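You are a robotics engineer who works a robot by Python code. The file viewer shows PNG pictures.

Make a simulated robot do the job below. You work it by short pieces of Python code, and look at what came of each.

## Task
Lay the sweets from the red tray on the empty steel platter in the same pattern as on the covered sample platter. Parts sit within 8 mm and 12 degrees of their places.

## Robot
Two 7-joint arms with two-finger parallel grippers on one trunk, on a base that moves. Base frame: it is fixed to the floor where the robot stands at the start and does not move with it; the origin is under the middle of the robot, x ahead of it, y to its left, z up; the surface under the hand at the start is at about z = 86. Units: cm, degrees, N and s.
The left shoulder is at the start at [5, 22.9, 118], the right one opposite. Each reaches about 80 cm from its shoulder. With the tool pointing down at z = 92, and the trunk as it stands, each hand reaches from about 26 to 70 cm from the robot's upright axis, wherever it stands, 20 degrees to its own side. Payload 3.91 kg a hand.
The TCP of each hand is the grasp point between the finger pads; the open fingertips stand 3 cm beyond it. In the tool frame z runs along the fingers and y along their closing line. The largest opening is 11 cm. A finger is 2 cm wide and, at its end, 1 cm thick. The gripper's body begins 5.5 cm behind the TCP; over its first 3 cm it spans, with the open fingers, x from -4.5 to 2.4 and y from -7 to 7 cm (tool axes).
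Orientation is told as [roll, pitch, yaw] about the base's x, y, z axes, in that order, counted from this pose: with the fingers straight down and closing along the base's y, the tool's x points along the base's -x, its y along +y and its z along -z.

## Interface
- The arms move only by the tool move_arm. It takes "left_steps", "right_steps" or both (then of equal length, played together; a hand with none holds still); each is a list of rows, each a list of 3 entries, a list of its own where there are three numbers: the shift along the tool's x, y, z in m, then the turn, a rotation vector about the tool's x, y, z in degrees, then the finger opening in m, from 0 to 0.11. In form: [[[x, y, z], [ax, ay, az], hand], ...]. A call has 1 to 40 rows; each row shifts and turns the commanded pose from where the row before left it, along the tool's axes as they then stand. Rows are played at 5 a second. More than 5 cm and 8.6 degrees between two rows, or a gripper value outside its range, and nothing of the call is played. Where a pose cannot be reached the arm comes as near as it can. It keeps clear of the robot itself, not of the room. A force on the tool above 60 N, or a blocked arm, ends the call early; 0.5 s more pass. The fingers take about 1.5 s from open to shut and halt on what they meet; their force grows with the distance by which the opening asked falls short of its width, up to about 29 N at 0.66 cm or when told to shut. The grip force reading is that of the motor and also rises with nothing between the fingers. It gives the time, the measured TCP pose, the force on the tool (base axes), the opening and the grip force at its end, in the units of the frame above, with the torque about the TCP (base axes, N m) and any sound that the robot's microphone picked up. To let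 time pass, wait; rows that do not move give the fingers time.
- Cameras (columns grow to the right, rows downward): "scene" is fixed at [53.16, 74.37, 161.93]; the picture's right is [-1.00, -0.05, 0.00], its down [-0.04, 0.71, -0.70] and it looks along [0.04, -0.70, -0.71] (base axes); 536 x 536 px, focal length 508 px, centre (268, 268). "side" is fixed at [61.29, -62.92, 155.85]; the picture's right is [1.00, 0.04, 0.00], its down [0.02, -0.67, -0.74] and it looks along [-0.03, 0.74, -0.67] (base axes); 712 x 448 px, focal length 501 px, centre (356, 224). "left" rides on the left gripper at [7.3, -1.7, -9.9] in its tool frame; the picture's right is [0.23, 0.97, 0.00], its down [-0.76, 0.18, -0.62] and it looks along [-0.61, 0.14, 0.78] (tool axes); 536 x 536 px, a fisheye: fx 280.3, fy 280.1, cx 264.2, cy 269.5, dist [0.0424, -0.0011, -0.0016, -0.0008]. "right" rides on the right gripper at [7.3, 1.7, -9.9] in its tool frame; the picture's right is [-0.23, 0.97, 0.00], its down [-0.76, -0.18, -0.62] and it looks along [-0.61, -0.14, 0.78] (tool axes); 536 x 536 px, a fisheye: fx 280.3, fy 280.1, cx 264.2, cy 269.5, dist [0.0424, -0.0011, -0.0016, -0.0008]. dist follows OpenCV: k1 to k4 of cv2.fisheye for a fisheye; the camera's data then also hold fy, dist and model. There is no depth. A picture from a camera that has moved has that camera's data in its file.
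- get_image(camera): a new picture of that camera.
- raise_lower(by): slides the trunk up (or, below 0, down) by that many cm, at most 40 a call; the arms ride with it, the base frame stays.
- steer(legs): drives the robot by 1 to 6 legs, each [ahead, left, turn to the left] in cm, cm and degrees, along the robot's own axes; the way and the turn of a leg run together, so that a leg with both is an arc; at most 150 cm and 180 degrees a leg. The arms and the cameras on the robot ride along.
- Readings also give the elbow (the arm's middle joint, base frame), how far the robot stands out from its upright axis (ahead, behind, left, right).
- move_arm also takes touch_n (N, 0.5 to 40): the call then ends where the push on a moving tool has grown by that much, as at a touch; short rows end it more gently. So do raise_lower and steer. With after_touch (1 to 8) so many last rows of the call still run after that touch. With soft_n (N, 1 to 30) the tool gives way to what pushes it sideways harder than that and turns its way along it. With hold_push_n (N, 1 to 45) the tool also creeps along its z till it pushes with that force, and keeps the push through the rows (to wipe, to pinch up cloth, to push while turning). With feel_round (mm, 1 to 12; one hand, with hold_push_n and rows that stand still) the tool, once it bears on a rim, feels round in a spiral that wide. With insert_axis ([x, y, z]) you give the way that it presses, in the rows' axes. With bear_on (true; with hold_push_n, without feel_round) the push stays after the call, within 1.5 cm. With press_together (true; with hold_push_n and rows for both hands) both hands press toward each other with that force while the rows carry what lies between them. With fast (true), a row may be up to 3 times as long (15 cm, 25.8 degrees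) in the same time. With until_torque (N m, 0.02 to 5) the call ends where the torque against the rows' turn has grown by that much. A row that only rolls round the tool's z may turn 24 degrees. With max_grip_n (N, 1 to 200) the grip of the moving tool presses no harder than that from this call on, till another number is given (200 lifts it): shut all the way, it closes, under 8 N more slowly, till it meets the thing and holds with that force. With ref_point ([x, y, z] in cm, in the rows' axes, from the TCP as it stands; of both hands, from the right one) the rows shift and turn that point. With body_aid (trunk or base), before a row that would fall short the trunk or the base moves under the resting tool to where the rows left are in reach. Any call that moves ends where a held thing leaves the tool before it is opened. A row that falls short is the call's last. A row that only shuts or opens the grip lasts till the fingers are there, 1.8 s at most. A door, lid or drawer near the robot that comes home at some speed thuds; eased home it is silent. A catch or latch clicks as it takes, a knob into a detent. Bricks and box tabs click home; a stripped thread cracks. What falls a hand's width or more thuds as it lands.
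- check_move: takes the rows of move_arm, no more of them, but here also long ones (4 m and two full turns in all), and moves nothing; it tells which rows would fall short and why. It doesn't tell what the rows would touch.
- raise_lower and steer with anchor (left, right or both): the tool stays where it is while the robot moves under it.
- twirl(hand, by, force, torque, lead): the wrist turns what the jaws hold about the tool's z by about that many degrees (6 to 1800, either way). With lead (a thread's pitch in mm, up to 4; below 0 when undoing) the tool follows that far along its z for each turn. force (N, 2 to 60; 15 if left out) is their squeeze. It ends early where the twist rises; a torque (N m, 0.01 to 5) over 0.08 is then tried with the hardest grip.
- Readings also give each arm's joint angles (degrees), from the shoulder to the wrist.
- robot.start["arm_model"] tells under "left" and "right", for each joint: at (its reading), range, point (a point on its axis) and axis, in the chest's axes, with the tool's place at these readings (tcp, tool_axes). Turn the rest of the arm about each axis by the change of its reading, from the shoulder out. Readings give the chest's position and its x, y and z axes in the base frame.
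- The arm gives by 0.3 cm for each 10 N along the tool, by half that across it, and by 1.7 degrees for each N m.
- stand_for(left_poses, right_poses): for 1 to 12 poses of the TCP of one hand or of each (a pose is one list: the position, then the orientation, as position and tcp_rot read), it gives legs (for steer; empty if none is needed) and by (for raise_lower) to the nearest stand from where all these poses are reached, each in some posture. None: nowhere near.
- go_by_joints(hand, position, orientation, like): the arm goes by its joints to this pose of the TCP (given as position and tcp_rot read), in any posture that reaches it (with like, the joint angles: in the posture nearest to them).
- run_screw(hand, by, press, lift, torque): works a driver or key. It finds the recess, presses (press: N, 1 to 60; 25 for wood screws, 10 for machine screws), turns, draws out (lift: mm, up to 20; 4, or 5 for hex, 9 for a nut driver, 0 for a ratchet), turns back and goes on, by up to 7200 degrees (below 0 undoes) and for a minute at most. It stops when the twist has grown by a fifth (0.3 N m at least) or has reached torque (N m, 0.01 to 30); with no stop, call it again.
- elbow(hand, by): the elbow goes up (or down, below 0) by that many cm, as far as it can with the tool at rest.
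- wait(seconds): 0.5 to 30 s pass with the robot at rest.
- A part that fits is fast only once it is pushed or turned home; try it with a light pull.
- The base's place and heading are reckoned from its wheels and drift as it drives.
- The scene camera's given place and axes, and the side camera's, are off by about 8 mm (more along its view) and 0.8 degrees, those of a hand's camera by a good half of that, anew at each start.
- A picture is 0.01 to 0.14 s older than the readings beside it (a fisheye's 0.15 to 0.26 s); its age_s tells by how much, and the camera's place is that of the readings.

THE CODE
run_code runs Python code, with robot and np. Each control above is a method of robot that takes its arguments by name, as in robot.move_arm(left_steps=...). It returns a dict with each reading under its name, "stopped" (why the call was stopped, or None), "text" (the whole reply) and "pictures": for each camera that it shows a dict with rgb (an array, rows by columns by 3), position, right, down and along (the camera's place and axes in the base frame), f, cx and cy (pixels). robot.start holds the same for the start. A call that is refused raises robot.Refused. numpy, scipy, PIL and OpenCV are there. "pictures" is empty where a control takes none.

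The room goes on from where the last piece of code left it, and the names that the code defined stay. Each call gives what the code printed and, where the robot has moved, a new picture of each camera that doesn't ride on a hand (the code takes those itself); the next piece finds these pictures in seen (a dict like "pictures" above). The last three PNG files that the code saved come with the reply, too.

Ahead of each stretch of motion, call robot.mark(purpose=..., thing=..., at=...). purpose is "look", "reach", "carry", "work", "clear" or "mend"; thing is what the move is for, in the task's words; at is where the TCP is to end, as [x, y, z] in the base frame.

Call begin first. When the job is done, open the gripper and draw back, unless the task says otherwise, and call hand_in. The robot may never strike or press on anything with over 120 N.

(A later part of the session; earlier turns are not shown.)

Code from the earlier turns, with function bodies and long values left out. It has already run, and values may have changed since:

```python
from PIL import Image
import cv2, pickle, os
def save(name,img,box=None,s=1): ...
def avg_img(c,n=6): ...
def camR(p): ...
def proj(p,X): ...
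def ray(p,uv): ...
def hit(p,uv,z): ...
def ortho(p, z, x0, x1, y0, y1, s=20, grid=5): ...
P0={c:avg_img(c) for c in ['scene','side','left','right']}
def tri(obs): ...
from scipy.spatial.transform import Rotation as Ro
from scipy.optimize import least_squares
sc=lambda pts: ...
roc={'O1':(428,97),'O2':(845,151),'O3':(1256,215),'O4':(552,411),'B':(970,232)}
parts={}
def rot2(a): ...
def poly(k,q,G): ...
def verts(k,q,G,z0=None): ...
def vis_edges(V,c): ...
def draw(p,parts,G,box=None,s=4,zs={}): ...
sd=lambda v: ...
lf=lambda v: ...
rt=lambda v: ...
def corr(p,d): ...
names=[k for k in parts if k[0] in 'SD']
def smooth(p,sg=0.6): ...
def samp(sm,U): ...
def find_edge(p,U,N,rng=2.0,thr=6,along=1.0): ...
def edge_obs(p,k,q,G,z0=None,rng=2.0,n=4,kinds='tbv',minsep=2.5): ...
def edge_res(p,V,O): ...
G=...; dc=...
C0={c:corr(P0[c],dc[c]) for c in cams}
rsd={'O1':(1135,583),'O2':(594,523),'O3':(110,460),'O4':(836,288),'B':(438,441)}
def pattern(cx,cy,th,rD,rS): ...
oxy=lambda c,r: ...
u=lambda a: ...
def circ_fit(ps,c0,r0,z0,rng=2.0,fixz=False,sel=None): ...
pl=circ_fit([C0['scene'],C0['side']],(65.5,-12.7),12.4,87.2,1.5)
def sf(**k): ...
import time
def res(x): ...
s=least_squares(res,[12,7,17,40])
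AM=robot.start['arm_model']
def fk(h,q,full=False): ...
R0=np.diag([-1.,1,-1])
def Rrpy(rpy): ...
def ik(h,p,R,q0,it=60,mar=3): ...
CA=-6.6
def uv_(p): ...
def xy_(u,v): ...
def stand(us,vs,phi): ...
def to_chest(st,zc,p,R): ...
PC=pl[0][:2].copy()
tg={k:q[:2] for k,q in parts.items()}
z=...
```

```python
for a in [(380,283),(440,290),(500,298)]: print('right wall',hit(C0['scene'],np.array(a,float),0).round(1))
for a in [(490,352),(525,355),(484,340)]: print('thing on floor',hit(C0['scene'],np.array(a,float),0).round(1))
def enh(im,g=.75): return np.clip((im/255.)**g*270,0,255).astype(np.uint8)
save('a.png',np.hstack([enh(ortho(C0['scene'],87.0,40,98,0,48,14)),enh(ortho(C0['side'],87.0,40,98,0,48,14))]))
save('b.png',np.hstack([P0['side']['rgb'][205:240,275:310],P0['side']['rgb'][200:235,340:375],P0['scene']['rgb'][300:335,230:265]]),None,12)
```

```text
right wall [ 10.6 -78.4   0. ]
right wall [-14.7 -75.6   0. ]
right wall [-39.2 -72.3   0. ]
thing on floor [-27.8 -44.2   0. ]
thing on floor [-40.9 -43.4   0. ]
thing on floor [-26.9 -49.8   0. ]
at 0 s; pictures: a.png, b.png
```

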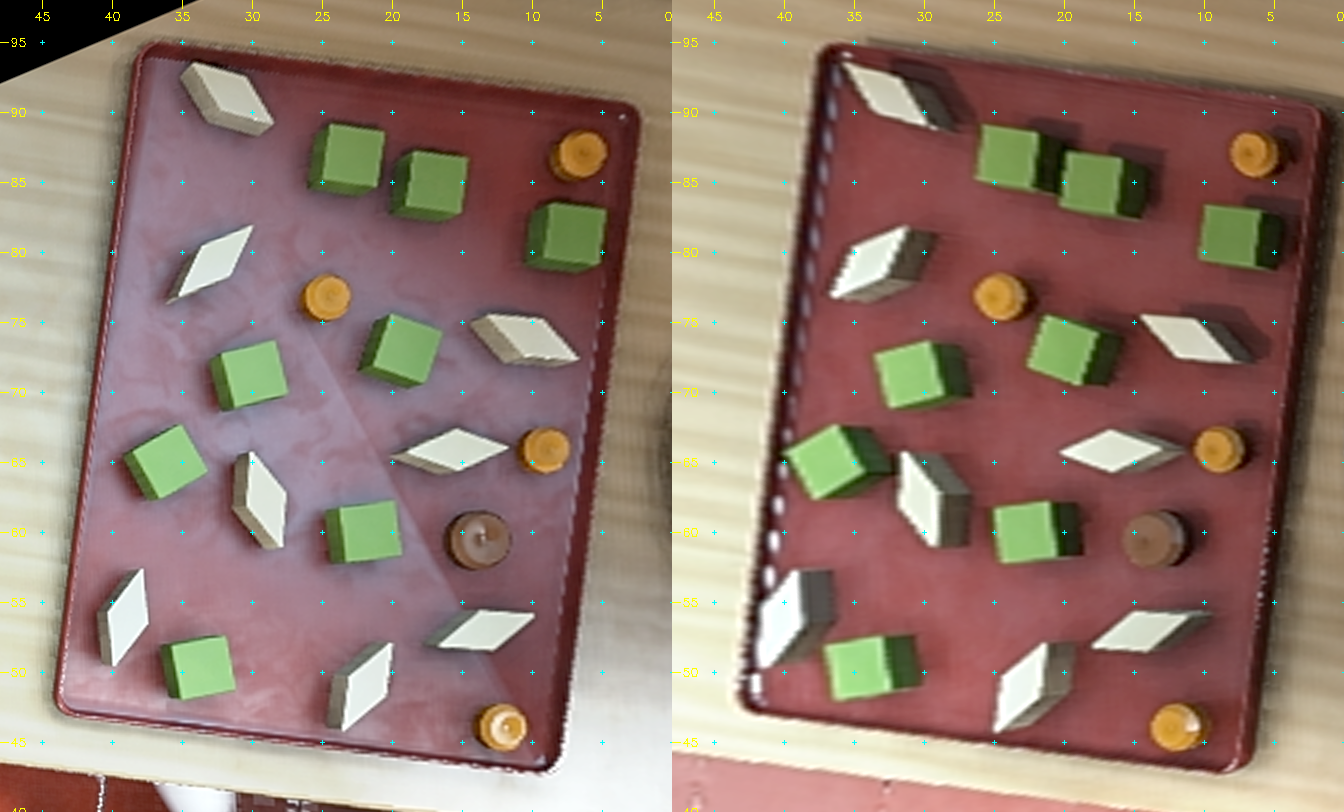

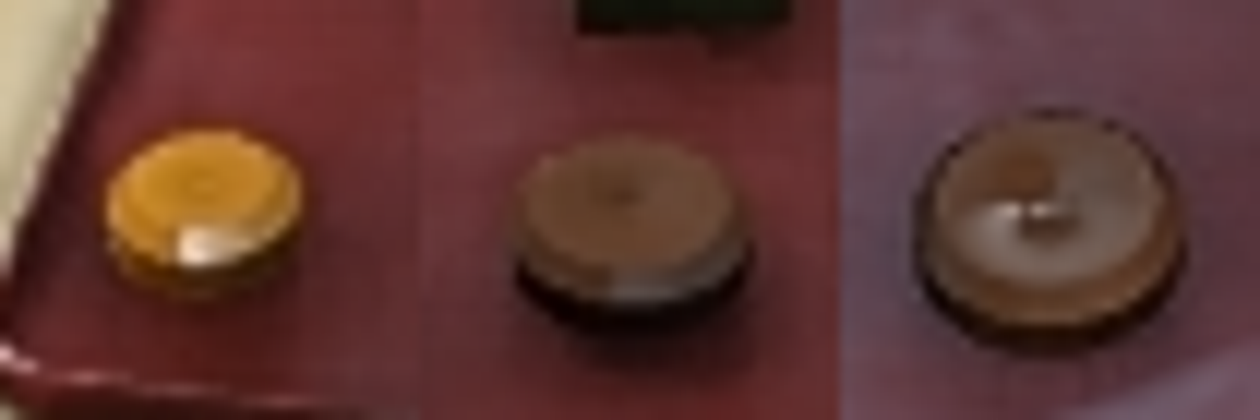

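```python
import itertools, random
tray=np.array([(95.1,37.8),(47.2,44.0),(42.7,7.2),(90.6,1.7)])
for k in roc: parts[k][:2]=tri([(C0['scene'],sc(roc[k])),(C0['side'],sd(rsd[k]))])[0][:2]
G.update(rO=1.62,rB=2.0,hO=1.25,hB=1.35)
def outline(k,q):
    if k[0] in 'SD': return poly(k,q,G)
    a=np.linspace(0,2*np.pi,16,endpoint=False); return q[:2]+G['r'+k[0]]*np.c_[np.cos(a),np.sin(a)]
def pdist(A,B):
    best=-1e9
    for Pn,Q in ((A,B),(B,A)):
        e=np.roll(Pn,-1,0)-Pn; n=np.c_[e[:,1],-e[:,0]]; n/=np.linalg.norm(n,axis=1,keepdims=True)
        if ((Pn-Pn.mean(0))*n).sum()<0: n=-n
        best=max(best,((Q@n.T).min(0)-(Pn*n).sum(1)).max())
    return best
def fingers2d(xy,yaw,w,th=1.15):
    return [np.array([[1,s*w/2],[1,s*(w/2+th)],[-1,s*(w/2+th)],[-1,s*w/2]])@rot2(yaw).T+xy for s in (1,-1)]
def inside(Pn,pts):
    e=np.roll(Pn,-1,0)-Pn; n=np.c_[e[:,1],-e[:,0]]; n/=np.linalg.norm(n,axis=1,keepdims=True)
    if ((Pn-Pn.mean(0))*n).sum()<0: n=-n
    return ((Pn*n).sum(1)-(pts@n.T)).min()
WID={'S':3.95,'D':2.79,'O':3.24,'B':4.0}
def clear_map(k,xy,yaw,extra=1.2):
    F=fingers2d(xy,yaw,WID[k[0]]+extra); d={'rim':min(inside(tray,f) for f in F)-.9}
    for o in parts:
        if o!=k and np.linalg.norm(parts[o][:2]-xy)<10: d[o]=min(pdist(f,outline(o,parts[o])) for f in F)
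    return d
wrap=lambda a,m=360:(a+m/2)%m-m/2
for k in parts:
    q=parts[k]
    ys=[q[2],q[2]+90] if k[0]=='S' else [q[2]-22.5,q[2]+22.5] if k[0]=='D' else [-60,-30,0,30,60,90]
    print(k,[(round(wrap(y,180)),{a:round(float(b),1) for a,b in clear_map(k,q[:2],y).items() if b<.7}) for y in ys])
```

```text
S1 [(-7, {'rim': 0.0}), (83, {'O1': 0.7})]
S2 [(-7, {'S3': 0.4}), (83, {})]
S3 [(-8, {'S2': 0.4}), (82, {})]
S4 [(-19, {}), (71, {})]
S5 [(14, {}), (-76, {})]
S6 [(30, {}), (-60, {})]
S7 [(7, {}), (-83, {})]
S8 [(11, {}), (-79, {'rim': -0.4})]
D1 [(41, {}), (86, {})]
D2 [(70, {}), (-65, {})]
D3 [(85, {}), (-50, {})]
D4 [(-51, {'rim': 0.7}), (-6, {})]
D5 [(-5, {}), (40, {})]
D6 [(-39, {'rim': -0.2, 'S8': 0.5}), (6, {'rim': -0.3})]
D7 [(-69, {}), (-24, {})]
D8 [(30, {'rim': -0.3}), (75, {'rim': -0.8})]
O1 [(-60, {'rim': 0.0}), (-30, {'rim': -0.1}), (0, {'rim': -0.1}), (30, {'rim': 0.1}), (60, {'rim': -0.2, 'S1': 0.5}), (-90, {'rim': -0.1, 'S1': 0.5})]
O2 [(-60, {'rim': 0.7}), (-30, {'rim': -0.0, 'D2': 0.6}), (0, {'rim': -0.0, 'D2': -0.1}), (30, {'rim': 0.2, 'D2': 0.7}), (60, {}), (-90, {})]
O3 [(-60, {'rim': -1.5}), (-30, {'rim': -0.4}), (0, {'rim': 0.4}), (30, {'rim': -1.0}), (60, {'rim': -1.7}), (-90, {'rim': -1.6})]
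O4 [(-60, {}), (-30, {}), (0, {'S4': 0.6}), (30, {}), (60, {}), (-90, {})]
B [(-60, {}), (-30, {}), (0, {}), (30, {}), (60, {}), (-90, {})]
at 0 s; pictures: none, as the robot has not moved
```

```python
TH=-6.0; RD=4.03; RS=7.36
shA=xy_(-16.8,12.5); shB=xy_(-8.3,22)
pick_ok={'S1':[1],'S2':[1],'S3':[1],'S4':[0,1],'S5':[0,1],'S6':[0,1],'S7':[0,1],'S8':[0]}
round_y={'O1':[0,30,-15,15],'O2':[60,75,90,-75,-60],'O3':[-5,0],'O4':range(-90,90,15),'B':range(-90,90,15)}
def options(k,slot,s):
    q=parts[k]; out=[]
    if k[0]=='D':
        b=TH+22.5+45*slot; dst=PC+RD*u(b); d=wrap(b-q[2],180)
        for ss in ([s] if s else [1,-1]):
            if k=='D8' and ss==1: continue
            for n in (-180,0,180): y=q[2]+ss*22.5+n; out.append((y,y+d,ss))
    elif k[0]=='S':
        b=TH+45*slot; dst=PC+RS*u(b); d=wrap(b+45-q[2],90)
        for a in pick_ok[k]:
            for n in (-180,0,180):
                for dd in (d,d-90*np.sign(d)): y=q[2]+90*a+n; out.append((y,y+dd,0))
    else:
        dst=PC+(RS*u(TH+45*slot) if k[0]=='O' else 0)
        for y0 in round_y[k]:
            for n in (-180,0,180):
                for dd in (0,-30): out.append((y0+n,y0+n+dd,0))
    return dst,np.array([o for o in out if -110<o[0]<110 and -120<o[1]<100])
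def tcost(d,dy): return np.maximum(d/20,np.abs(dy)/38)+np.abs(dy)/300
_oc={}
def evalseq(seq,ret=False):
    pos=np.array([50.,0]); ys=np.array([-26.6]); cs=np.array([0.]); back=[]
    for n,(k,slot,s) in enumerate(seq):
        if (k,slot,s) not in _oc: _oc[k,slot,s]=options(k,slot,s)
        dst,O=_oc[k,slot,s]
        if len(O)==0: return 1e9
        if n==12: ys=ys-30
        sh=shA if n<12 else shB; src=parts[k][:2]
        az=lambda p:np.degrees(np.arctan2(*(p-sh)[::-1]))
        c=tcost(np.linalg.norm(dst-src),O[:,1]-O[:,0])+((O[:,0]-az(src)+15)/110)**4+((O[:,1]-az(dst)+15)/110)**4
        M=cs[:,None]+tcost(np.linalg.norm(src-pos),O[None,:,0]-ys[:,None]); back.append((M.argmin(0),O)); cs=M.min(0)+c; ys=O[:,1]; pos=dst
    if not ret: return cs.min()
    i=cs.argmin(); out=[]
    for (b,O),sq in zip(back[::-1],seq[::-1]): out.append((*sq[:2],int(O[i,2]),O[i,0],O[i,1])); i=b[i]
    return out[::-1]
def build(g):
    lo=hi=g['first']; seq=[(g['DA'][0],lo%8,0)]
    for k,s in zip(g['DA'][1:],g['dirs']):
        if s>0: hi+=1; seq.append((k,hi%8,1))
        else: lo-=1; seq.append((k,lo%8,-1))
    na=[(lo+1+i)%8 for i in range(5)]; nb=[(hi+1+i)%8 for i in range(3)]
    seq+=[(k,na[i],0) for k,i in zip(g['SA'],g['pa'])]
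    ev=[n for n in na if n%2==0]; o3=ev[g['o3']%len(ev)]; seq.append(('O3',o3,0))
    if g['dirs'][5]>0: seq+=[('D7',(hi+1)%8,1),('D8',(hi+2)%8,0)]
    else: seq+=[('D7',(lo-1)%8,-1),('D8',(lo-2)%8,0)]
    seq+=[(k,nb[i],0) for k,i in zip(g['SB'],g['pb'])]
    rest=[n for n in (0,2,4,6) if n!=o3]
    seq+=[(k,rest[i],0) for k,i in zip(g['OB'],g['po'])]+[('B',0,0)]
    return seq
import copy
best=None; random.seed(1); t0=time.time()
while time.time()-t0<40:
    g=dict(first=random.randrange(8),DA=['D1','D2','D3','D4','D5','D6'],dirs=[random.choice([1,-1]) for _ in range(6)],SA=['S4','S5','S6','S7','S8'],pa=list(range(5)),o3=0,SB=['S1','S2','S3'],pb=[0,1,2],OB=['O1','O2','O4'],po=[0,1,2])
    random.shuffle(g['DA']); c=evalseq(build(g))
    for it in range(2500):
        h=copy.deepcopy(g)
        for _ in range(random.choice([1,1,2,3])):
            a=random.choice(list(h)+['DA','DA','dirs'])
            if a=='first': h[a]=random.randrange(8)
            elif a=='o3': h[a]=random.randrange(6)
            elif a=='dirs': h[a][random.randrange(6)]*=-1
            else: i,j=random.sample(range(len(h[a])),2); h[a][i],h[a][j]=h[a][j],h[a][i]
        c2=evalseq(build(h))
        if c2<c+.3*(1-it/2500)*random.expovariate(1): g,c=h,c2
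    if best is None or c<best[0]: best=(c,g)
plan=evalseq(build(best[1]),True); print(best[0])
for p_ in plan: print(p_[:3],round(p_[3]),round(p_[4]))
```

```text
80.27806634882207
('D4', 4, -1) -51 -6
('D5', 3, -1) -5 -51
('D2', 5, 1) -65 -96
('D3', 2, -1) -95 -96
('D6', 1, -1) -39 39
('D1', 0, -1) 41 -6
('S5', 1, 0) 14 -6
('S4', 2, 0) -19 -51
('S6', 4, 0) -60 -51
('S8', 3, 0) 11 -6
('S7', 5, 0) 7 -6
('O3', 4, 0) -5 -5
('D7', 6, 1) -24 -51
('D8', 7, -1) 30 -51
('S3', 6, 0) -98 -51
('S1', 7, 0) -97 -96
('S2', 0, 0) -97 -51
('O1', 0, 0) -15 -45
('O4', 2, 0) -45 -45
('O2', 6, 0) -60 -60
('B', 0, 0) -60 -60
at 0 s; pictures: none, as the robot has not moved
```

```python
ST={'r':robot.start}
def leg_to(st):
    x,y,h=ST['r']['robot x, y, heading']; d=rot2(-h)@(np.array(st[:2])-[x,y]); t=wrap(st[2]-h); a=np.radians(t)
    V=np.array([[np.sin(a),-(1-np.cos(a))],[1-np.cos(a),np.sin(a)]])/a if abs(a)>1e-3 else np.eye(2)
    return [*map(float,np.linalg.solve(V,d)),float(t)]
stA,kn=stand(-16.8,12.5,20); print(stA,kn,leg_to(stA))
robot.mark(purpose='reach',thing='white diamond sweet on the red tray',at=[*map(float,stA[:2]+rot2(stA[2])@[35.5,21.7]),113.4])
r=robot.steer(legs=[leg_to(stA)]); ST['r']=r; print(r['text'])
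time.sleep(.4)
I1=avg_img('left',3); save('a.png',I1['rgb'],None,2)
```

```text
[  8.22359762  -3.88923289 -26.6       ] -6.259894632078965 [8.847095726942628, -1.9384007344874938, -26.69999999999999]
clock: 2.0
left_position: [49.61, 0.22, 113.59]
left_tcp_rot: [0.0, -0.1, -25.4]
left_ft_force: [-0.1, 0.1, 0.1]
left_torque: [0.02, -0.02, -0.03]
left_grip_width: 11.01
left_finger_force: 0.1
left_joint angles: [106.0, 56.0, -79.1, 120.2, 110.5, -105.8, 68.0]
left_elbow: [49.58, 28.82, 123.61]
right_position: [41.21, -29.25, 115.97]
right_tcp_rot: [0.1, -0.1, -25.5]
right_ft_force: [0.1, 0.0, -0.9]
right_torque: [0.02, 0.08, -0.05]
right_grip_width: 11.01
right_finger_force: 0.0
right_joint angles: [103.0, 27.8, -74.6, 100.5, -74.0, 108.5, -103.1]
right_elbow: [22.13, -50.22, 124.79]
trunk travel left (down, up): [-40.0, 10.3]
robot x, y, heading: [7.89, -4.11, -25.8]
stands out: [45.3, 29.5, 53.8, 42.1]
chest position: [8.09, -3.98, 117.89]
chest axes: [[0.9026, -0.4305, -0.0001], [0.4305, 0.9026, 0.0003], [0.0, -0.0003, 1.0]]
at 2 s; pictures: scene, side, a.png
```

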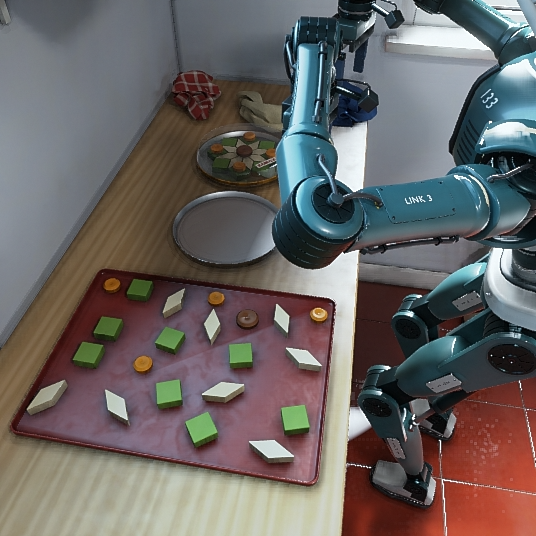

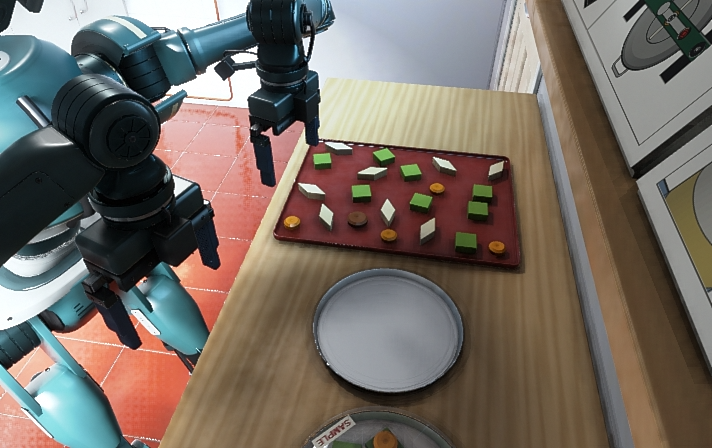

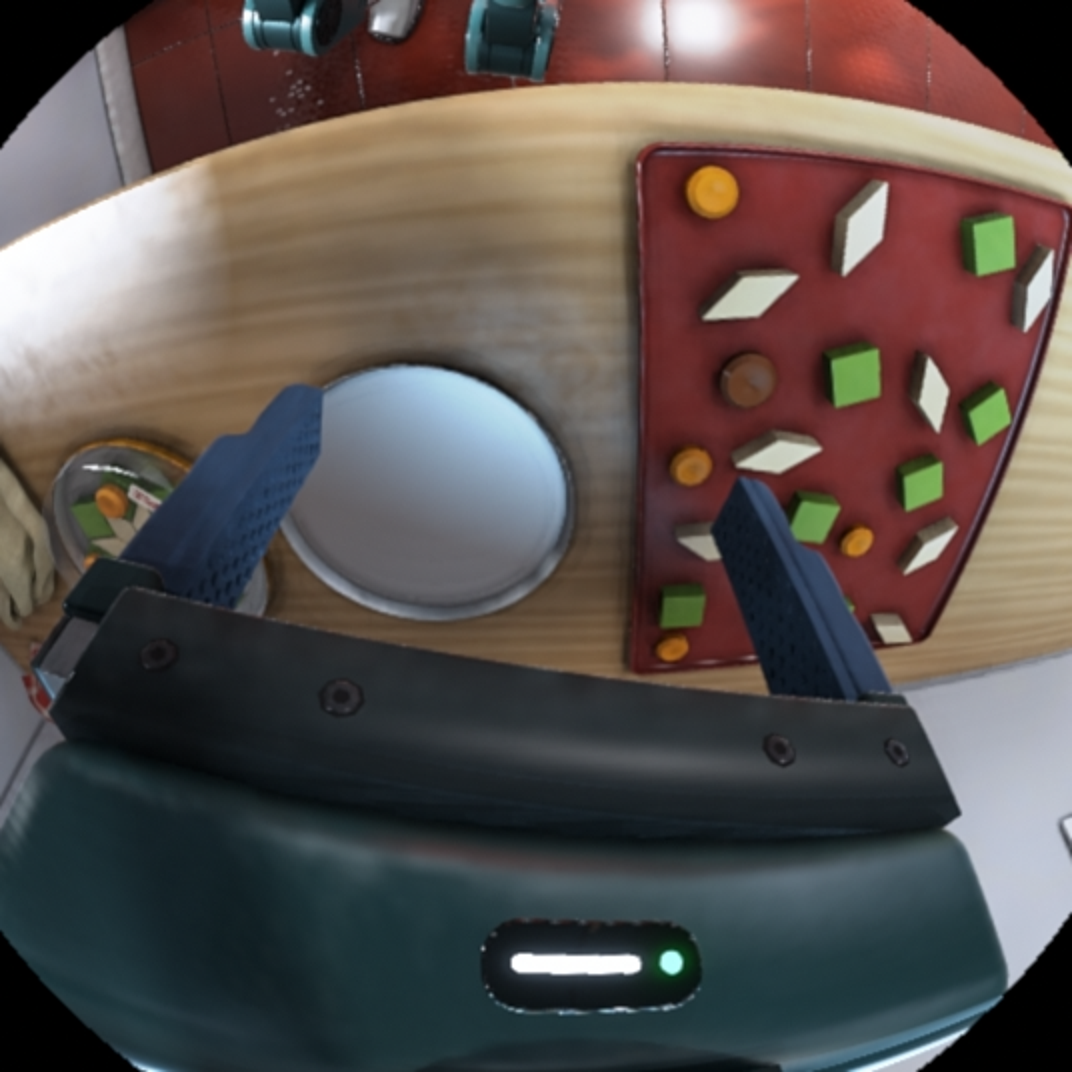

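```python
def corr_he(p,d):
    q=dict(p); R=camR(p); q['position']=p['position']+d[:3]@R
    q['right'],q['down'],q['along']=Ro.from_rotvec(np.radians(d[3:6])).as_matrix()@R
    return q
def tcp(r=None):
    r=r or ST['r']; return np.array(r['left_position'],float),Rrpy(r['left_tcp_rot'])
# nominal camera in the tool frame, from the readings
_p,_R=tcp(robot.start); camT=(_R.T@(P0['left']['position']-_p),camR(P0['left'])@_R); 
_p,_R=tcp(); camT2=(_R.T@(I1['position']-_p),camR(I1)@_R); print(camT[0],camT2[0]); print(camT[1].round(4),camT2[1].round(4))
camT=((camT[0]+camT2[0])/2,Ro.from_matrix([camT[1],camT2[1]]).mean().as_matrix())
def toolpose(p):
    Rt=camR(p).T@camT[1]; return p['position']-Rt@camT[0],Rt
def box_hit(o,d,lo,hi):
    with np.errstate(all='ignore'):
        t1=(np.array(lo)-o)/d; t2=(np.array(hi)-o)/d
    tn=np.minimum(t1,t2).max(-1); tf=np.maximum(t1,t2).min(-1); return (tn<tf)&(tf>0)&(tn<1)
def grip_occ(p,X,m=.2):
    tp,Rt=p['tool']; w=p['w']; o=Rt.T@(p['position']-tp); d=(X-tp)@Rt-o
    occ=box_hit(o,d,(-5,-7.5,-9),(1.5,7.5,-5.2))
    for s in (1,-1):
        for lo,hi in (((-1-m,w/2-m,0),(1+m,w/2+1.2+m,3+m)),((-1.2-m,w/2-m,-5.5),(1.2+m,w/2+1.8+m,0.3))):
            lo=list(lo);hi=list(hi)
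            if s<0: lo[1],hi[1]=-hi[1],-lo[1]
            occ|=box_hit(o,d,lo,hi)
    return occ
def prism_occ(c,X,pg,z0,z1,m=.08):
    e=np.roll(pg,-1,0)-pg; n=np.c_[e[:,1],-e[:,0]]; n/=np.linalg.norm(n,axis=1,keepdims=True)
    N=np.vstack([np.c_[n,np.zeros(len(n))],[[0,0,1],[0,0,-1]]]); b=np.r_[(pg*n).sum(1)+m,z1+m*.3,-z0]
    d=(X-c)@N.T; s=b-N@c
    with np.errstate(all='ignore'): t=s/d
    tn=np.where(d<0,t,-1e9).max(1); tf=np.where(d>0,t,1e9).min(1); return (tn<tf)&(tn<1)&(tf>0)
def prep(p,w):
    p=dict(p); p['tool']=toolpose(p); p['w']=w; smooth(p); return p
def obs_part(p,k,scene,rng=2.0,n=5,kinds='tb'):
    q,z0=scene[k]; O=edge_obs(p,k,q,G,z0,rng,n,kinds,minsep=max(2.5,rng+1)); V=verts(k,q,G,z0)
    if len(O)==0: return O
    X=V[O[:,0].astype(int)]+O[:,2:3]*(V[O[:,1].astype(int)]-V[O[:,0].astype(int)])
    occ=grip_occ(p,X) if 'tool' in p else np.zeros(len(X),bool)
    if p.get('model')=='fisheye': occ|=np.hypot(O[:,3]-264,O[:,4]-269)>300
    for o,(qq,zz) in scene.items():
        if o!=k and np.linalg.norm(qq[:2]-q[:2])<12: occ|=prism_occ(p['position'],X,outline(o,qq),zz,zz+G['h'+o[0]])
    return O[~occ]
def rigid(q,t,c=np.array([65.,10])):
    return np.r_[rot2(t[2])@(q[:2]-c)+c+t[:2],q[2]+t[2]]
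def mkscene(): return {k:(q.copy(),ZB.get(k,G['z0'])) for k,q in parts.items()}
ZB={}
# hand-eye start value from the first fit
Rl=camR(P0['left']); he=np.r_[Rl@dc['left'][:3],np.degrees(Ro.from_matrix(camR(C0['left'])@Rl.T).as_rotvec())]; print('he',he.round(2))
L0=prep(P0['left'],11); L1=prep(I1,11)
t=np.zeros(4)
for rng in (5,3,2,1.5):
    scn={k:(rigid(q,t),G['z0']+t[3]) for k,q in parts.items()}; p=corr_he(L1,he)
    ob={k:obs_part(p,k,scn,rng,kinds='t') for k in names}
    s=least_squares(lambda t:np.concatenate([edge_res(p,verts(k,rigid(parts[k],t),G,G['z0']+t[3]),O)/.4 for k,O in ob.items() if len(O)]),t,loss='cauchy'); t=s.x
    print(t.round(3),np.median(np.abs(s.fun))*.4,len(s.fun))
im=draw(p,{k:rigid(q,t) for k,q in parts.items()},dict(G,z0=G['z0']+t[3]),(0,50,536,360),2.6)
yy,xx=np.mgrid[50:360:4,0:536:4]; uvv=np.c_[xx.ravel(),yy.ravel()]; oc=grip_occ(p,p['position']+30*ray(p,uvv))
for a in uvv[oc]: cv2.circle(im,(int(a[0]*2.6),int((a[1]-50)*2.6)),1,(255,255,0),-1)
save('a.png',im)
```

```text
[  7.37321763  -1.83713411 -10.09      ] [ 7.37171917 -1.73736222 -9.9328812 ]
[[ 2.271e-01  9.739e-01 -3.000e-04]
 [-7.625e-01  1.776e-01 -6.221e-01]
 [-6.058e-01  1.416e-01  7.829e-01]] [[ 2.267e-01  9.740e-01  9.000e-04]
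 [-7.620e-01  1.779e-01 -6.227e-01]
 [-6.067e-01  1.405e-01  7.824e-01]]
he [ 0.04 -0.19  0.19 -0.07 -0.09  0.45]
[-0.04   0.44   0.454  0.215] 0.1825148911792919 185
[-0.048  0.44   0.434  0.207] 0.16356715281177778 231
[-0.046  0.443  0.428  0.203] 0.1595747905584719 236
[-0.047  0.443  0.426  0.203] 0.15469465777508967 241
at 2 s; pictures: a.png
```

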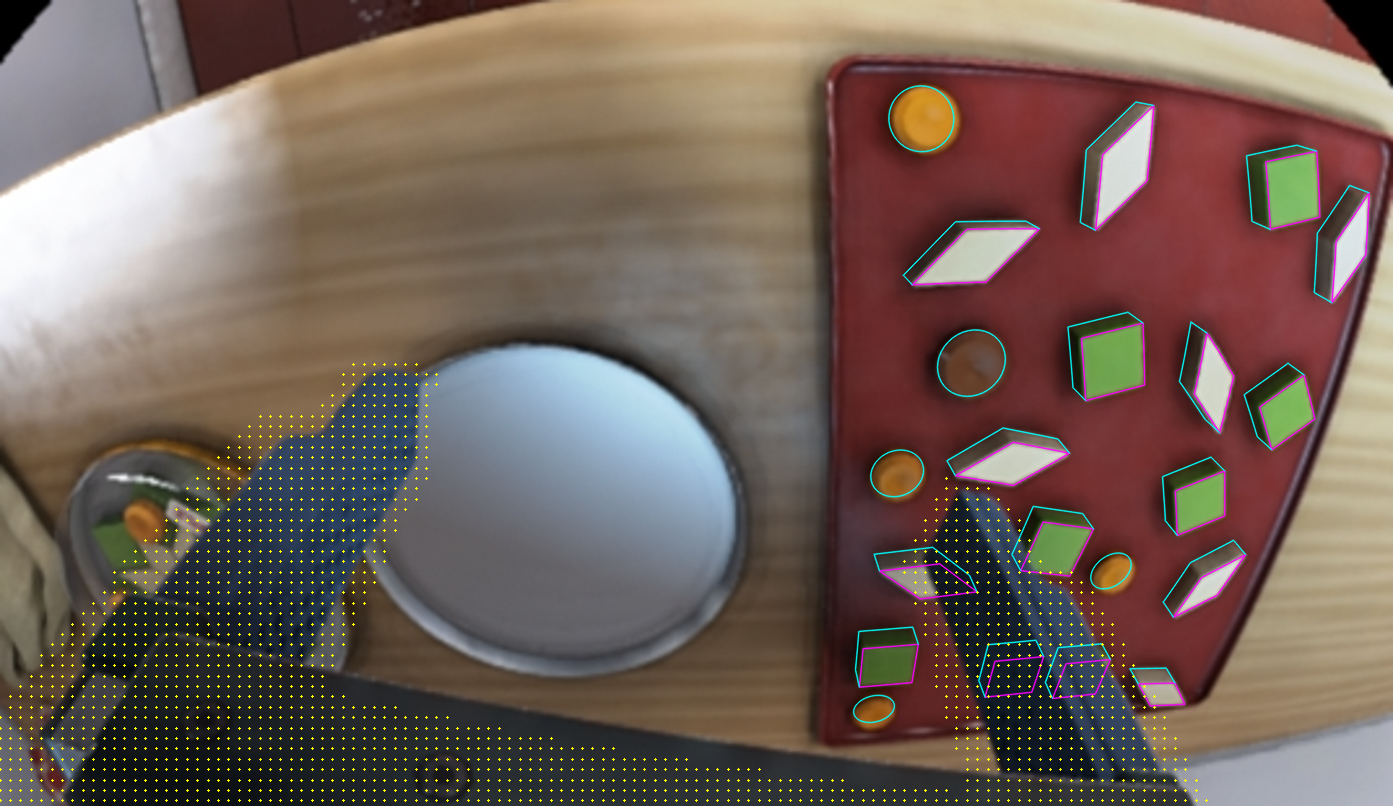

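```python
camT=(np.array([7.33,-1.72,-9.9]),camT[1])
def toolcam(p,he_):
    q=dict(p); q['position']=camT[0].copy(); q['right'],q['down'],q['along']=camT[1]; return corr_he(q,he_)
def draw_f(p,w,he_,box,s,im=None):
    q=toolcam(p,he_)
    if im is None: im=np.array(Image.fromarray(np.clip((p['rgb']/255.)**.7*280,0,255).astype(np.uint8)).crop(box).resize((int((box[2]-box[0])*s),int((box[3]-box[1])*s)),Image.BICUBIC))
    for sg in (1,-1):
        for L in ([(1,w/2,0),(1,w/2,3),(-1,w/2,3),(-1,w/2,0)],[(1,w/2,3),(1,w/2+1,3),(1,w/2+1,2)]):
            X=np.array(L,float)*[1,sg,1]; X=np.vstack([np.linspace(X[i],X[i+1],6) for i in range(len(X)-1)])
            U=(proj(q,X)+.5-box[:2])*s-.5; cv2.polylines(im,[np.round(U*16).astype(np.int32)],False,(255,255,0),1,cv2.LINE_AA,4)
    return im
save('a.png',np.hstack([draw_f(L0,11,he,(100,175,180,275),8),draw_f(L0,11,he,(340,220,420,320),8)]))
save('b.png',np.hstack([draw_f(L1,11,he,(100,175,180,275),8),draw_f(L1,11,he,(340,220,420,320),8)]))
for k in parts: parts[k]=rigid(parts[k],t)
PC=rigid(np.r_[PC,0],t)[:2]; tray=np.array([rigid(np.r_[a,0],t)[:2] for a in tray]); TH+=t[2]; G['z0']+=t[3]
print(PC,TH,G)
print(circ_fit([corr_he(L1,he)],PC,12.5,87.25,1.5,fixz=True,sel=lambda p,X,U:~grip_occ(p,X)))
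for i in range(3): print(robot.get_image(camera='left')['pictures']['left']['position'])
```

```text
[ 65.64303767 -12.31552262] -5.574291842065789 {'aS': 3.95, 'aD': 3.95, 'hS': 1.76, 'hD': 1.76, 'z0': np.float64(86.1025218013454), 'rO': 1.62, 'rB': 2.0, 'hO': 1.25, 'hB': 1.35}
(array([ 65.71920487, -12.38873597,  12.45487034,  87.25      ]), np.float64(0.11351236031406929), 90)
[ 42.19   1.82 123.51]
[ 42.19   1.82 123.51]
[ 42.19   1.82 123.51]
at 2 s; pictures: a.png, b.png
```

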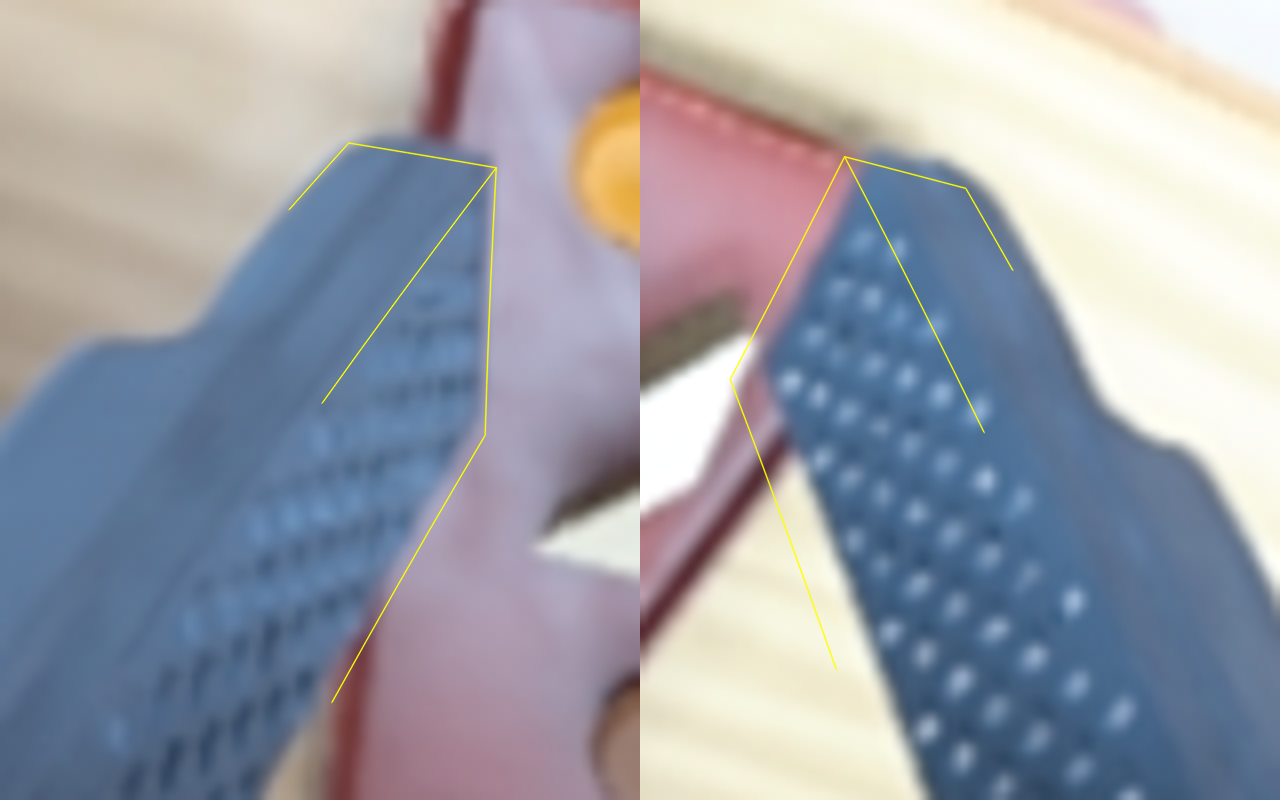

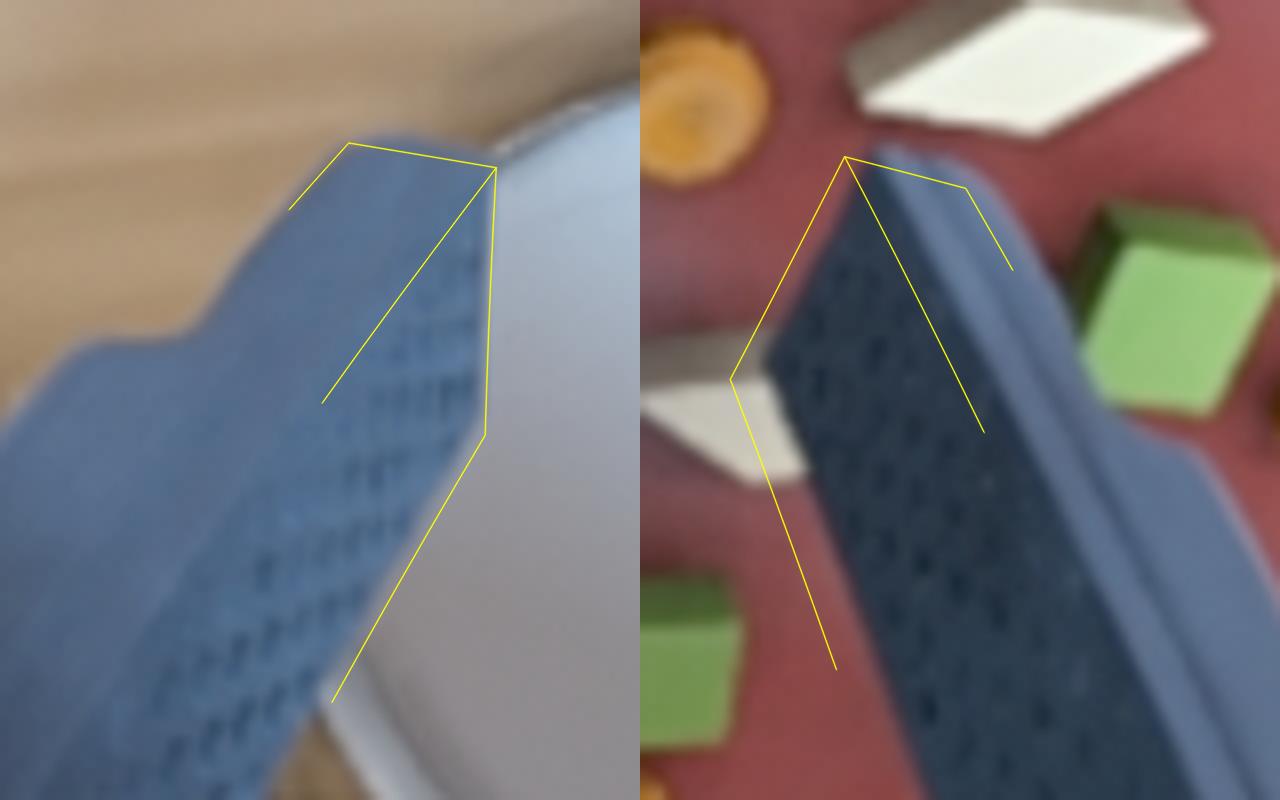

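```python
from scipy.spatial.transform import Slerp
def dense(p0,p1,up,down,zt):
    p0=np.array(p0,float);p1=np.array(p1,float); Z=np.array([0,0,1.]); a=p0+up*Z; b=p1+down*Z
    if zt is None:
        L=np.linalg.norm(b-a); c1=a+(b-a)*.33; c2=b+Z*min(.3*L,max(a[2]-b[2],0)*.6) if down>=0 else b
        T=np.linspace(0,1,200)[:,None]; mid=(1-T)**3*a+3*(1-T)**2*T*c1+3*(1-T)*T**2*c2+T**3*b
    else:
        A=np.r_[a[:2],zt];B=np.r_[b[:2],zt]; L=np.linalg.norm(B-A); e=(B-A)/L; r=min(7,L/2); T=np.linspace(0,1,80)[:,None]
        bz=lambda x,y,z:(1-T)**2*x+2*(1-T)*T*y+T**2*z
        mid=np.vstack([bz(a,A,A+e*r),np.linspace(A+e*r,B-e*r,40),bz(B-e*r,B,b)])
    D=np.vstack([np.linspace(p0,a,20),mid,np.linspace(b,p1,20)])
    h=np.r_[0,np.cumsum(np.linalg.norm(np.diff(D[:,:2],axis=0),axis=1))]
    if h[-1]<1.5: h=np.r_[0,np.cumsum(np.linalg.norm(np.diff(D,axis=0),axis=1))]
    return D,h/max(h[-1],1e-9)
def timing(S,vm=4.5,acc=1.2,v0=.5,v1=.3):
    s=np.linspace(0,S,400); v=np.minimum(vm,np.minimum(np.sqrt(v0**2+2*acc*s),np.sqrt(v1**2+2*acc*.7*(S-s))))
    tt=np.r_[0,np.cumsum(np.diff(s)/((v[1:]+v[:-1])/2))]; n=max(1,int(np.ceil(tt[-1])))
    return np.interp(np.arange(1,n+1)*tt[-1]/n,tt,s)
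def yaw_of(R): return Ro.from_matrix(R@R0).as_euler('xyz',degrees=True)[2]
def plan_path(pose0,p1,yaw1,w0,w1,up=0,down=0,zt=None,vm=4.5):
    p0,Ra=pose0; Rb=Rrpy([0,0,yaw1]); D,h=dense(p0,p1,up,down,zt)
    rv=Ro.from_matrix(Ra.T@Rb).as_rotvec(); ang=np.degrees(np.linalg.norm(rv))
    m=np.r_[0,np.cumsum(np.maximum(np.linalg.norm(np.diff(D,axis=0),axis=1),np.diff(h)*ang*4.5/8.2)+1e-7)]
    out=[]
    for s in timing(m[-1],vm):
        f=np.interp(s,m,h); p=np.array([np.interp(s,m,D[:,i]) for i in range(3)])
        out.append((p,Ra@Ro.from_rotvec(rv*f).as_matrix(),w1 if f>.02 else w0))
    return out
def to_rows(pose0,path):
    p,R=pose0; rows=[]
    for p1,R1,w in path:
        rows.append([list(map(float,R.T@(p1-p)/100)),list(map(float,np.degrees(Ro.from_matrix(R.T@R1).as_rotvec()))),float(w)/100]); p,R=p1,R1
    return rows
def brief(r): print('t',r['clock'],'pos',r['left_position'],'rot',r['left_tcp_rot'],'F',r['left_ft_force'],'w',r['left_grip_width'],'gf',r['left_finger_force'],'q',r['left_joint angles'],'stop',r['stopped'],[l for l in r['text'].split('\n') if 'sound' in l or 'short' in l or 'heard' in l])
def play(path,check=True,**kw):
    rows=to_rows(ST['cmd'],path)
    if check:
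        c=robot.check_move(left_steps=rows); ST['chk']=c
        if 'short' in c['text'] and not ST.get('okchk',lambda t:False)(c['text']): print('CHECK',c['text']); raise RuntimeError('falls short')
    r=robot.move_arm(left_steps=rows,**kw); ST['r']=r; ST['w']=path[-1][2]
    ST['cmd']=path[-1][:2] if not r['stopped'] else tcp(r)
    brief(r); return r
def look(n=2):
    time.sleep(.3); return prep(avg_img('left',n),ST['r']['left_grip_width'])
ST['cmd']=L1['tool']; ST['w']=11
print(ST['cmd'][0],Ro.from_matrix(ST['cmd'][1]@R0).as_euler('xyz',degrees=True),toolpose(I1)[0])
ST['cmd']=toolpose(I1)
def grasp_of(step,shift=.55):
    k,slot,s,y0,y1=step; q=parts[k]
    if k[0]=='D':
        yaw=y0+wrap(q[2]+s*22.5-y0,180); out=TH+22.5+45*slot-(y1-y0)+s*22.5
        sg=np.sign(np.cos(np.radians(out-yaw))); return q[:2]+shift*sg*u(yaw),yaw
    if k[0]=='S': return q[:2].copy(),y0+wrap(q[2]-y0,90)
    return q[:2].copy(),y0
xy,yaw=grasp_of(plan[0]); print(xy,yaw)
path=plan_path(ST['cmd'],[*xy,G['z0']+G['hD']+3+2.5],yaw,11,4.0)
for a in path: print(a[0].round(1),round(yaw_of(a[1]),1),a[2])
c=robot.check_move(left_steps=to_rows(ST['cmd'],path)); print(c)
```

```text
[ 49.6342215    0.25618218 113.51427444] [ -0.02867106  -0.12887484 -25.41396031] [ 49.56680038   0.21382504 113.62565287]
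[48.56121392 22.96241005] -50.920785329044534
[ 49.5   1.  112.9] -26.3 4.0
[ 49.5   2.8 111.6] -28.3 4.0
[ 49.3   5.6 109.7] -31.5 4.0
[ 49.2   9.4 107.5] -35.7 4.0
[ 49.   13.2 105.2] -39.9 4.0
[ 48.8  16.8 102.7] -44.0 4.0
[ 48.7  19.8 100.2] -47.4 4.0
[48.6 21.7 97.7] -49.5 4.0
[48.6 22.7 95.6] -50.6 4.0
[48.6 22.9 94.1] -50.9 4.0
[48.6 23.  93.4] -50.9 4.0
{'stopped': None, 'text': 'every row is in reach', 'every row is in reach': '', 'pictures': {}}
at 2 s; pictures: scene, side
```

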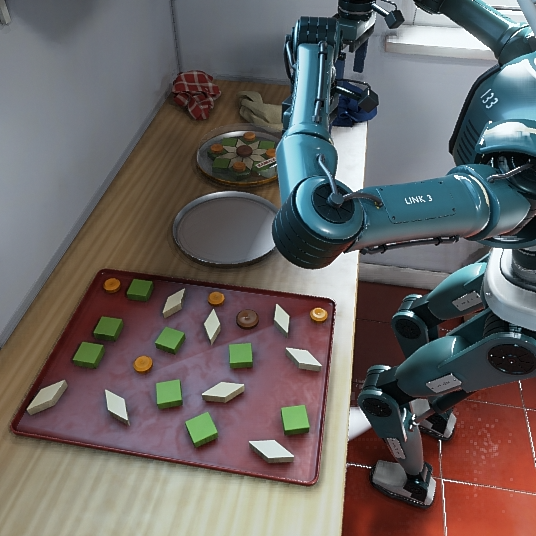

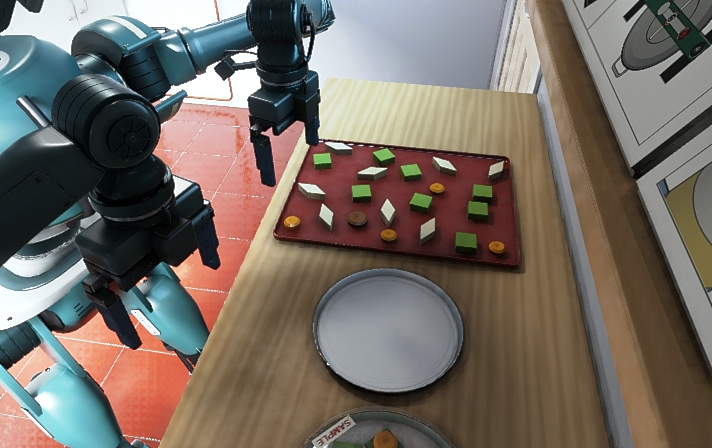

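```python
def mark(pu,th,at): robot.mark(purpose=pu,thing=th,at=[float(round(a,2)) for a in at])
NM={'D':'white diamond sweet','S':'green square sweet','O':'orange round sweet','B':'brown round sweet'}
mark('reach',NM['D'],[*xy,G['z0']+3.45])
r=play(path)
L2=look(); print(L2['tool'][0],Ro.from_matrix(L2['tool'][1]@R0).as_euler('xyz',degrees=True),ST['cmd'][0])
save('a.png',draw_f(L2,L2['w'],he,(0,0,536,380),2.5,draw(corr_he(L2,he),parts,G,(0,0,536,380),2.5)))
```

```text
t 4.7 pos [48.61, 22.89, 93.12] rot [-0.2, 0.2, -50.7] F [0.5, -0.7, -0.3] w 3.98 gf 0.0 q [83.2, 106.8, -97.9, 132.8, 81.7, -78.3, 1.5] stop None []
[48.57984061 23.04782737 93.17612588] [-1.37010991e-02  1.83800539e-01 -5.07235473e+01] [48.56121392 22.96241005 93.3625218 ]
at 5 s; pictures: scene, side, a.png
```

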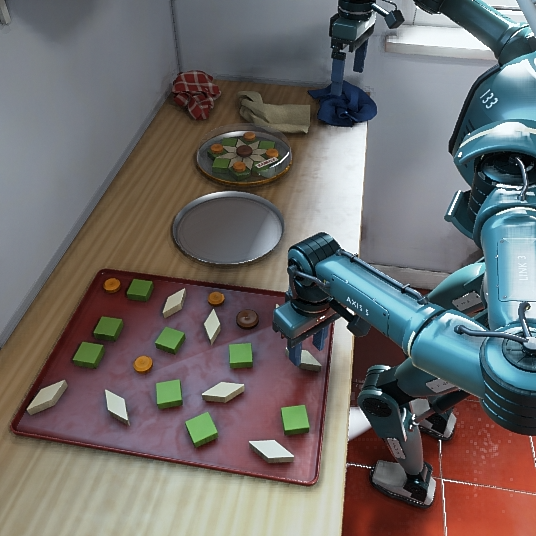

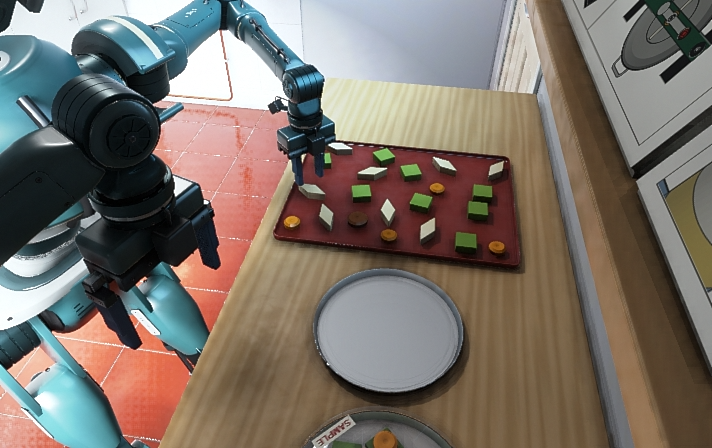

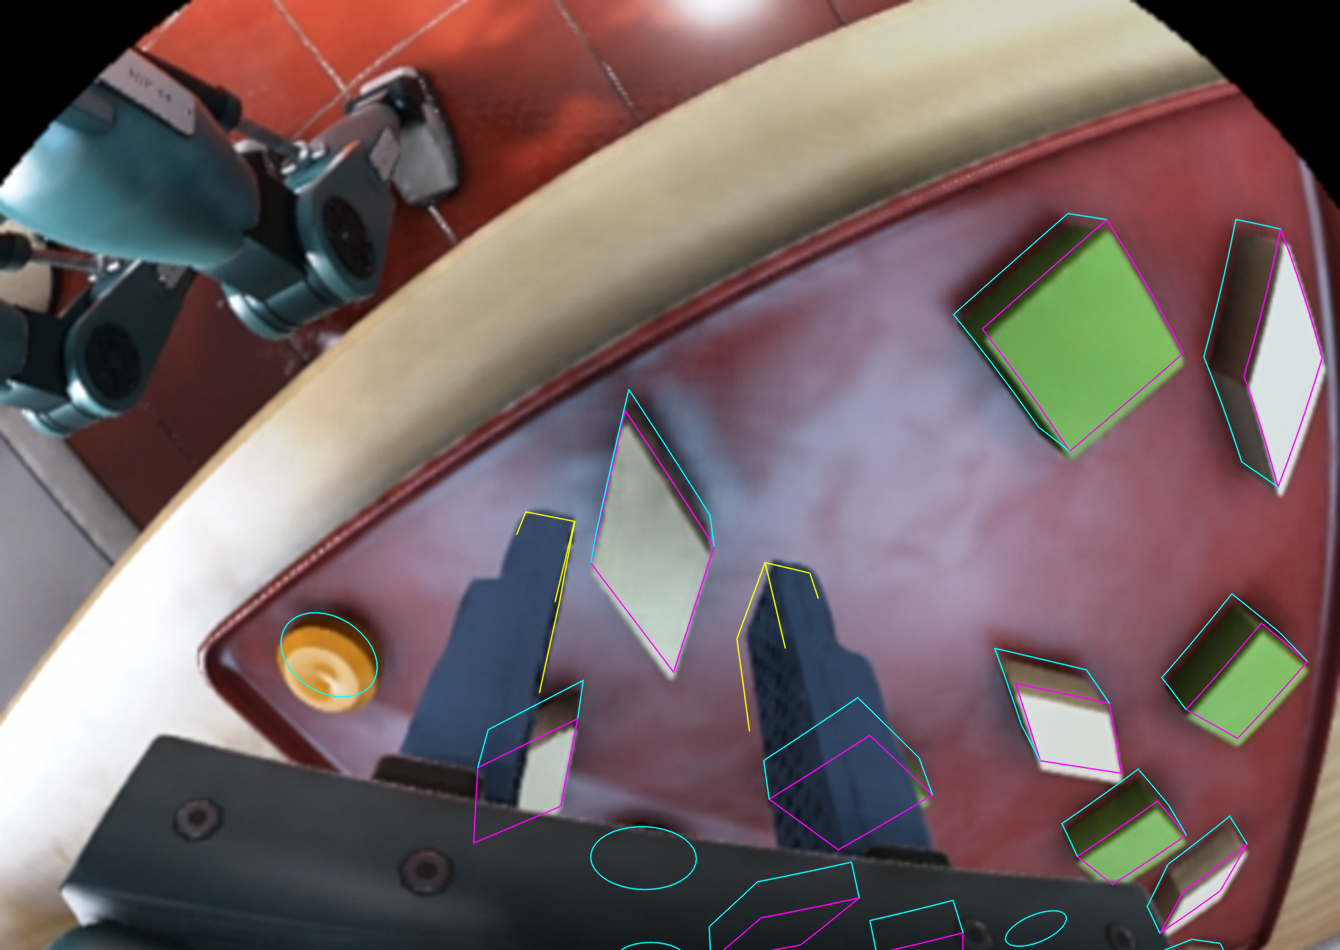

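```python
save('a.png',draw_f(L2,L2['w'],he,(185,150,345,290),8))
box=(185,150,345,290); save('b.png',np.clip((L2['rgb']/255.)**.6*280,0,255),box,8)
```

```text
at 5 s; pictures: a.png, b.png
```

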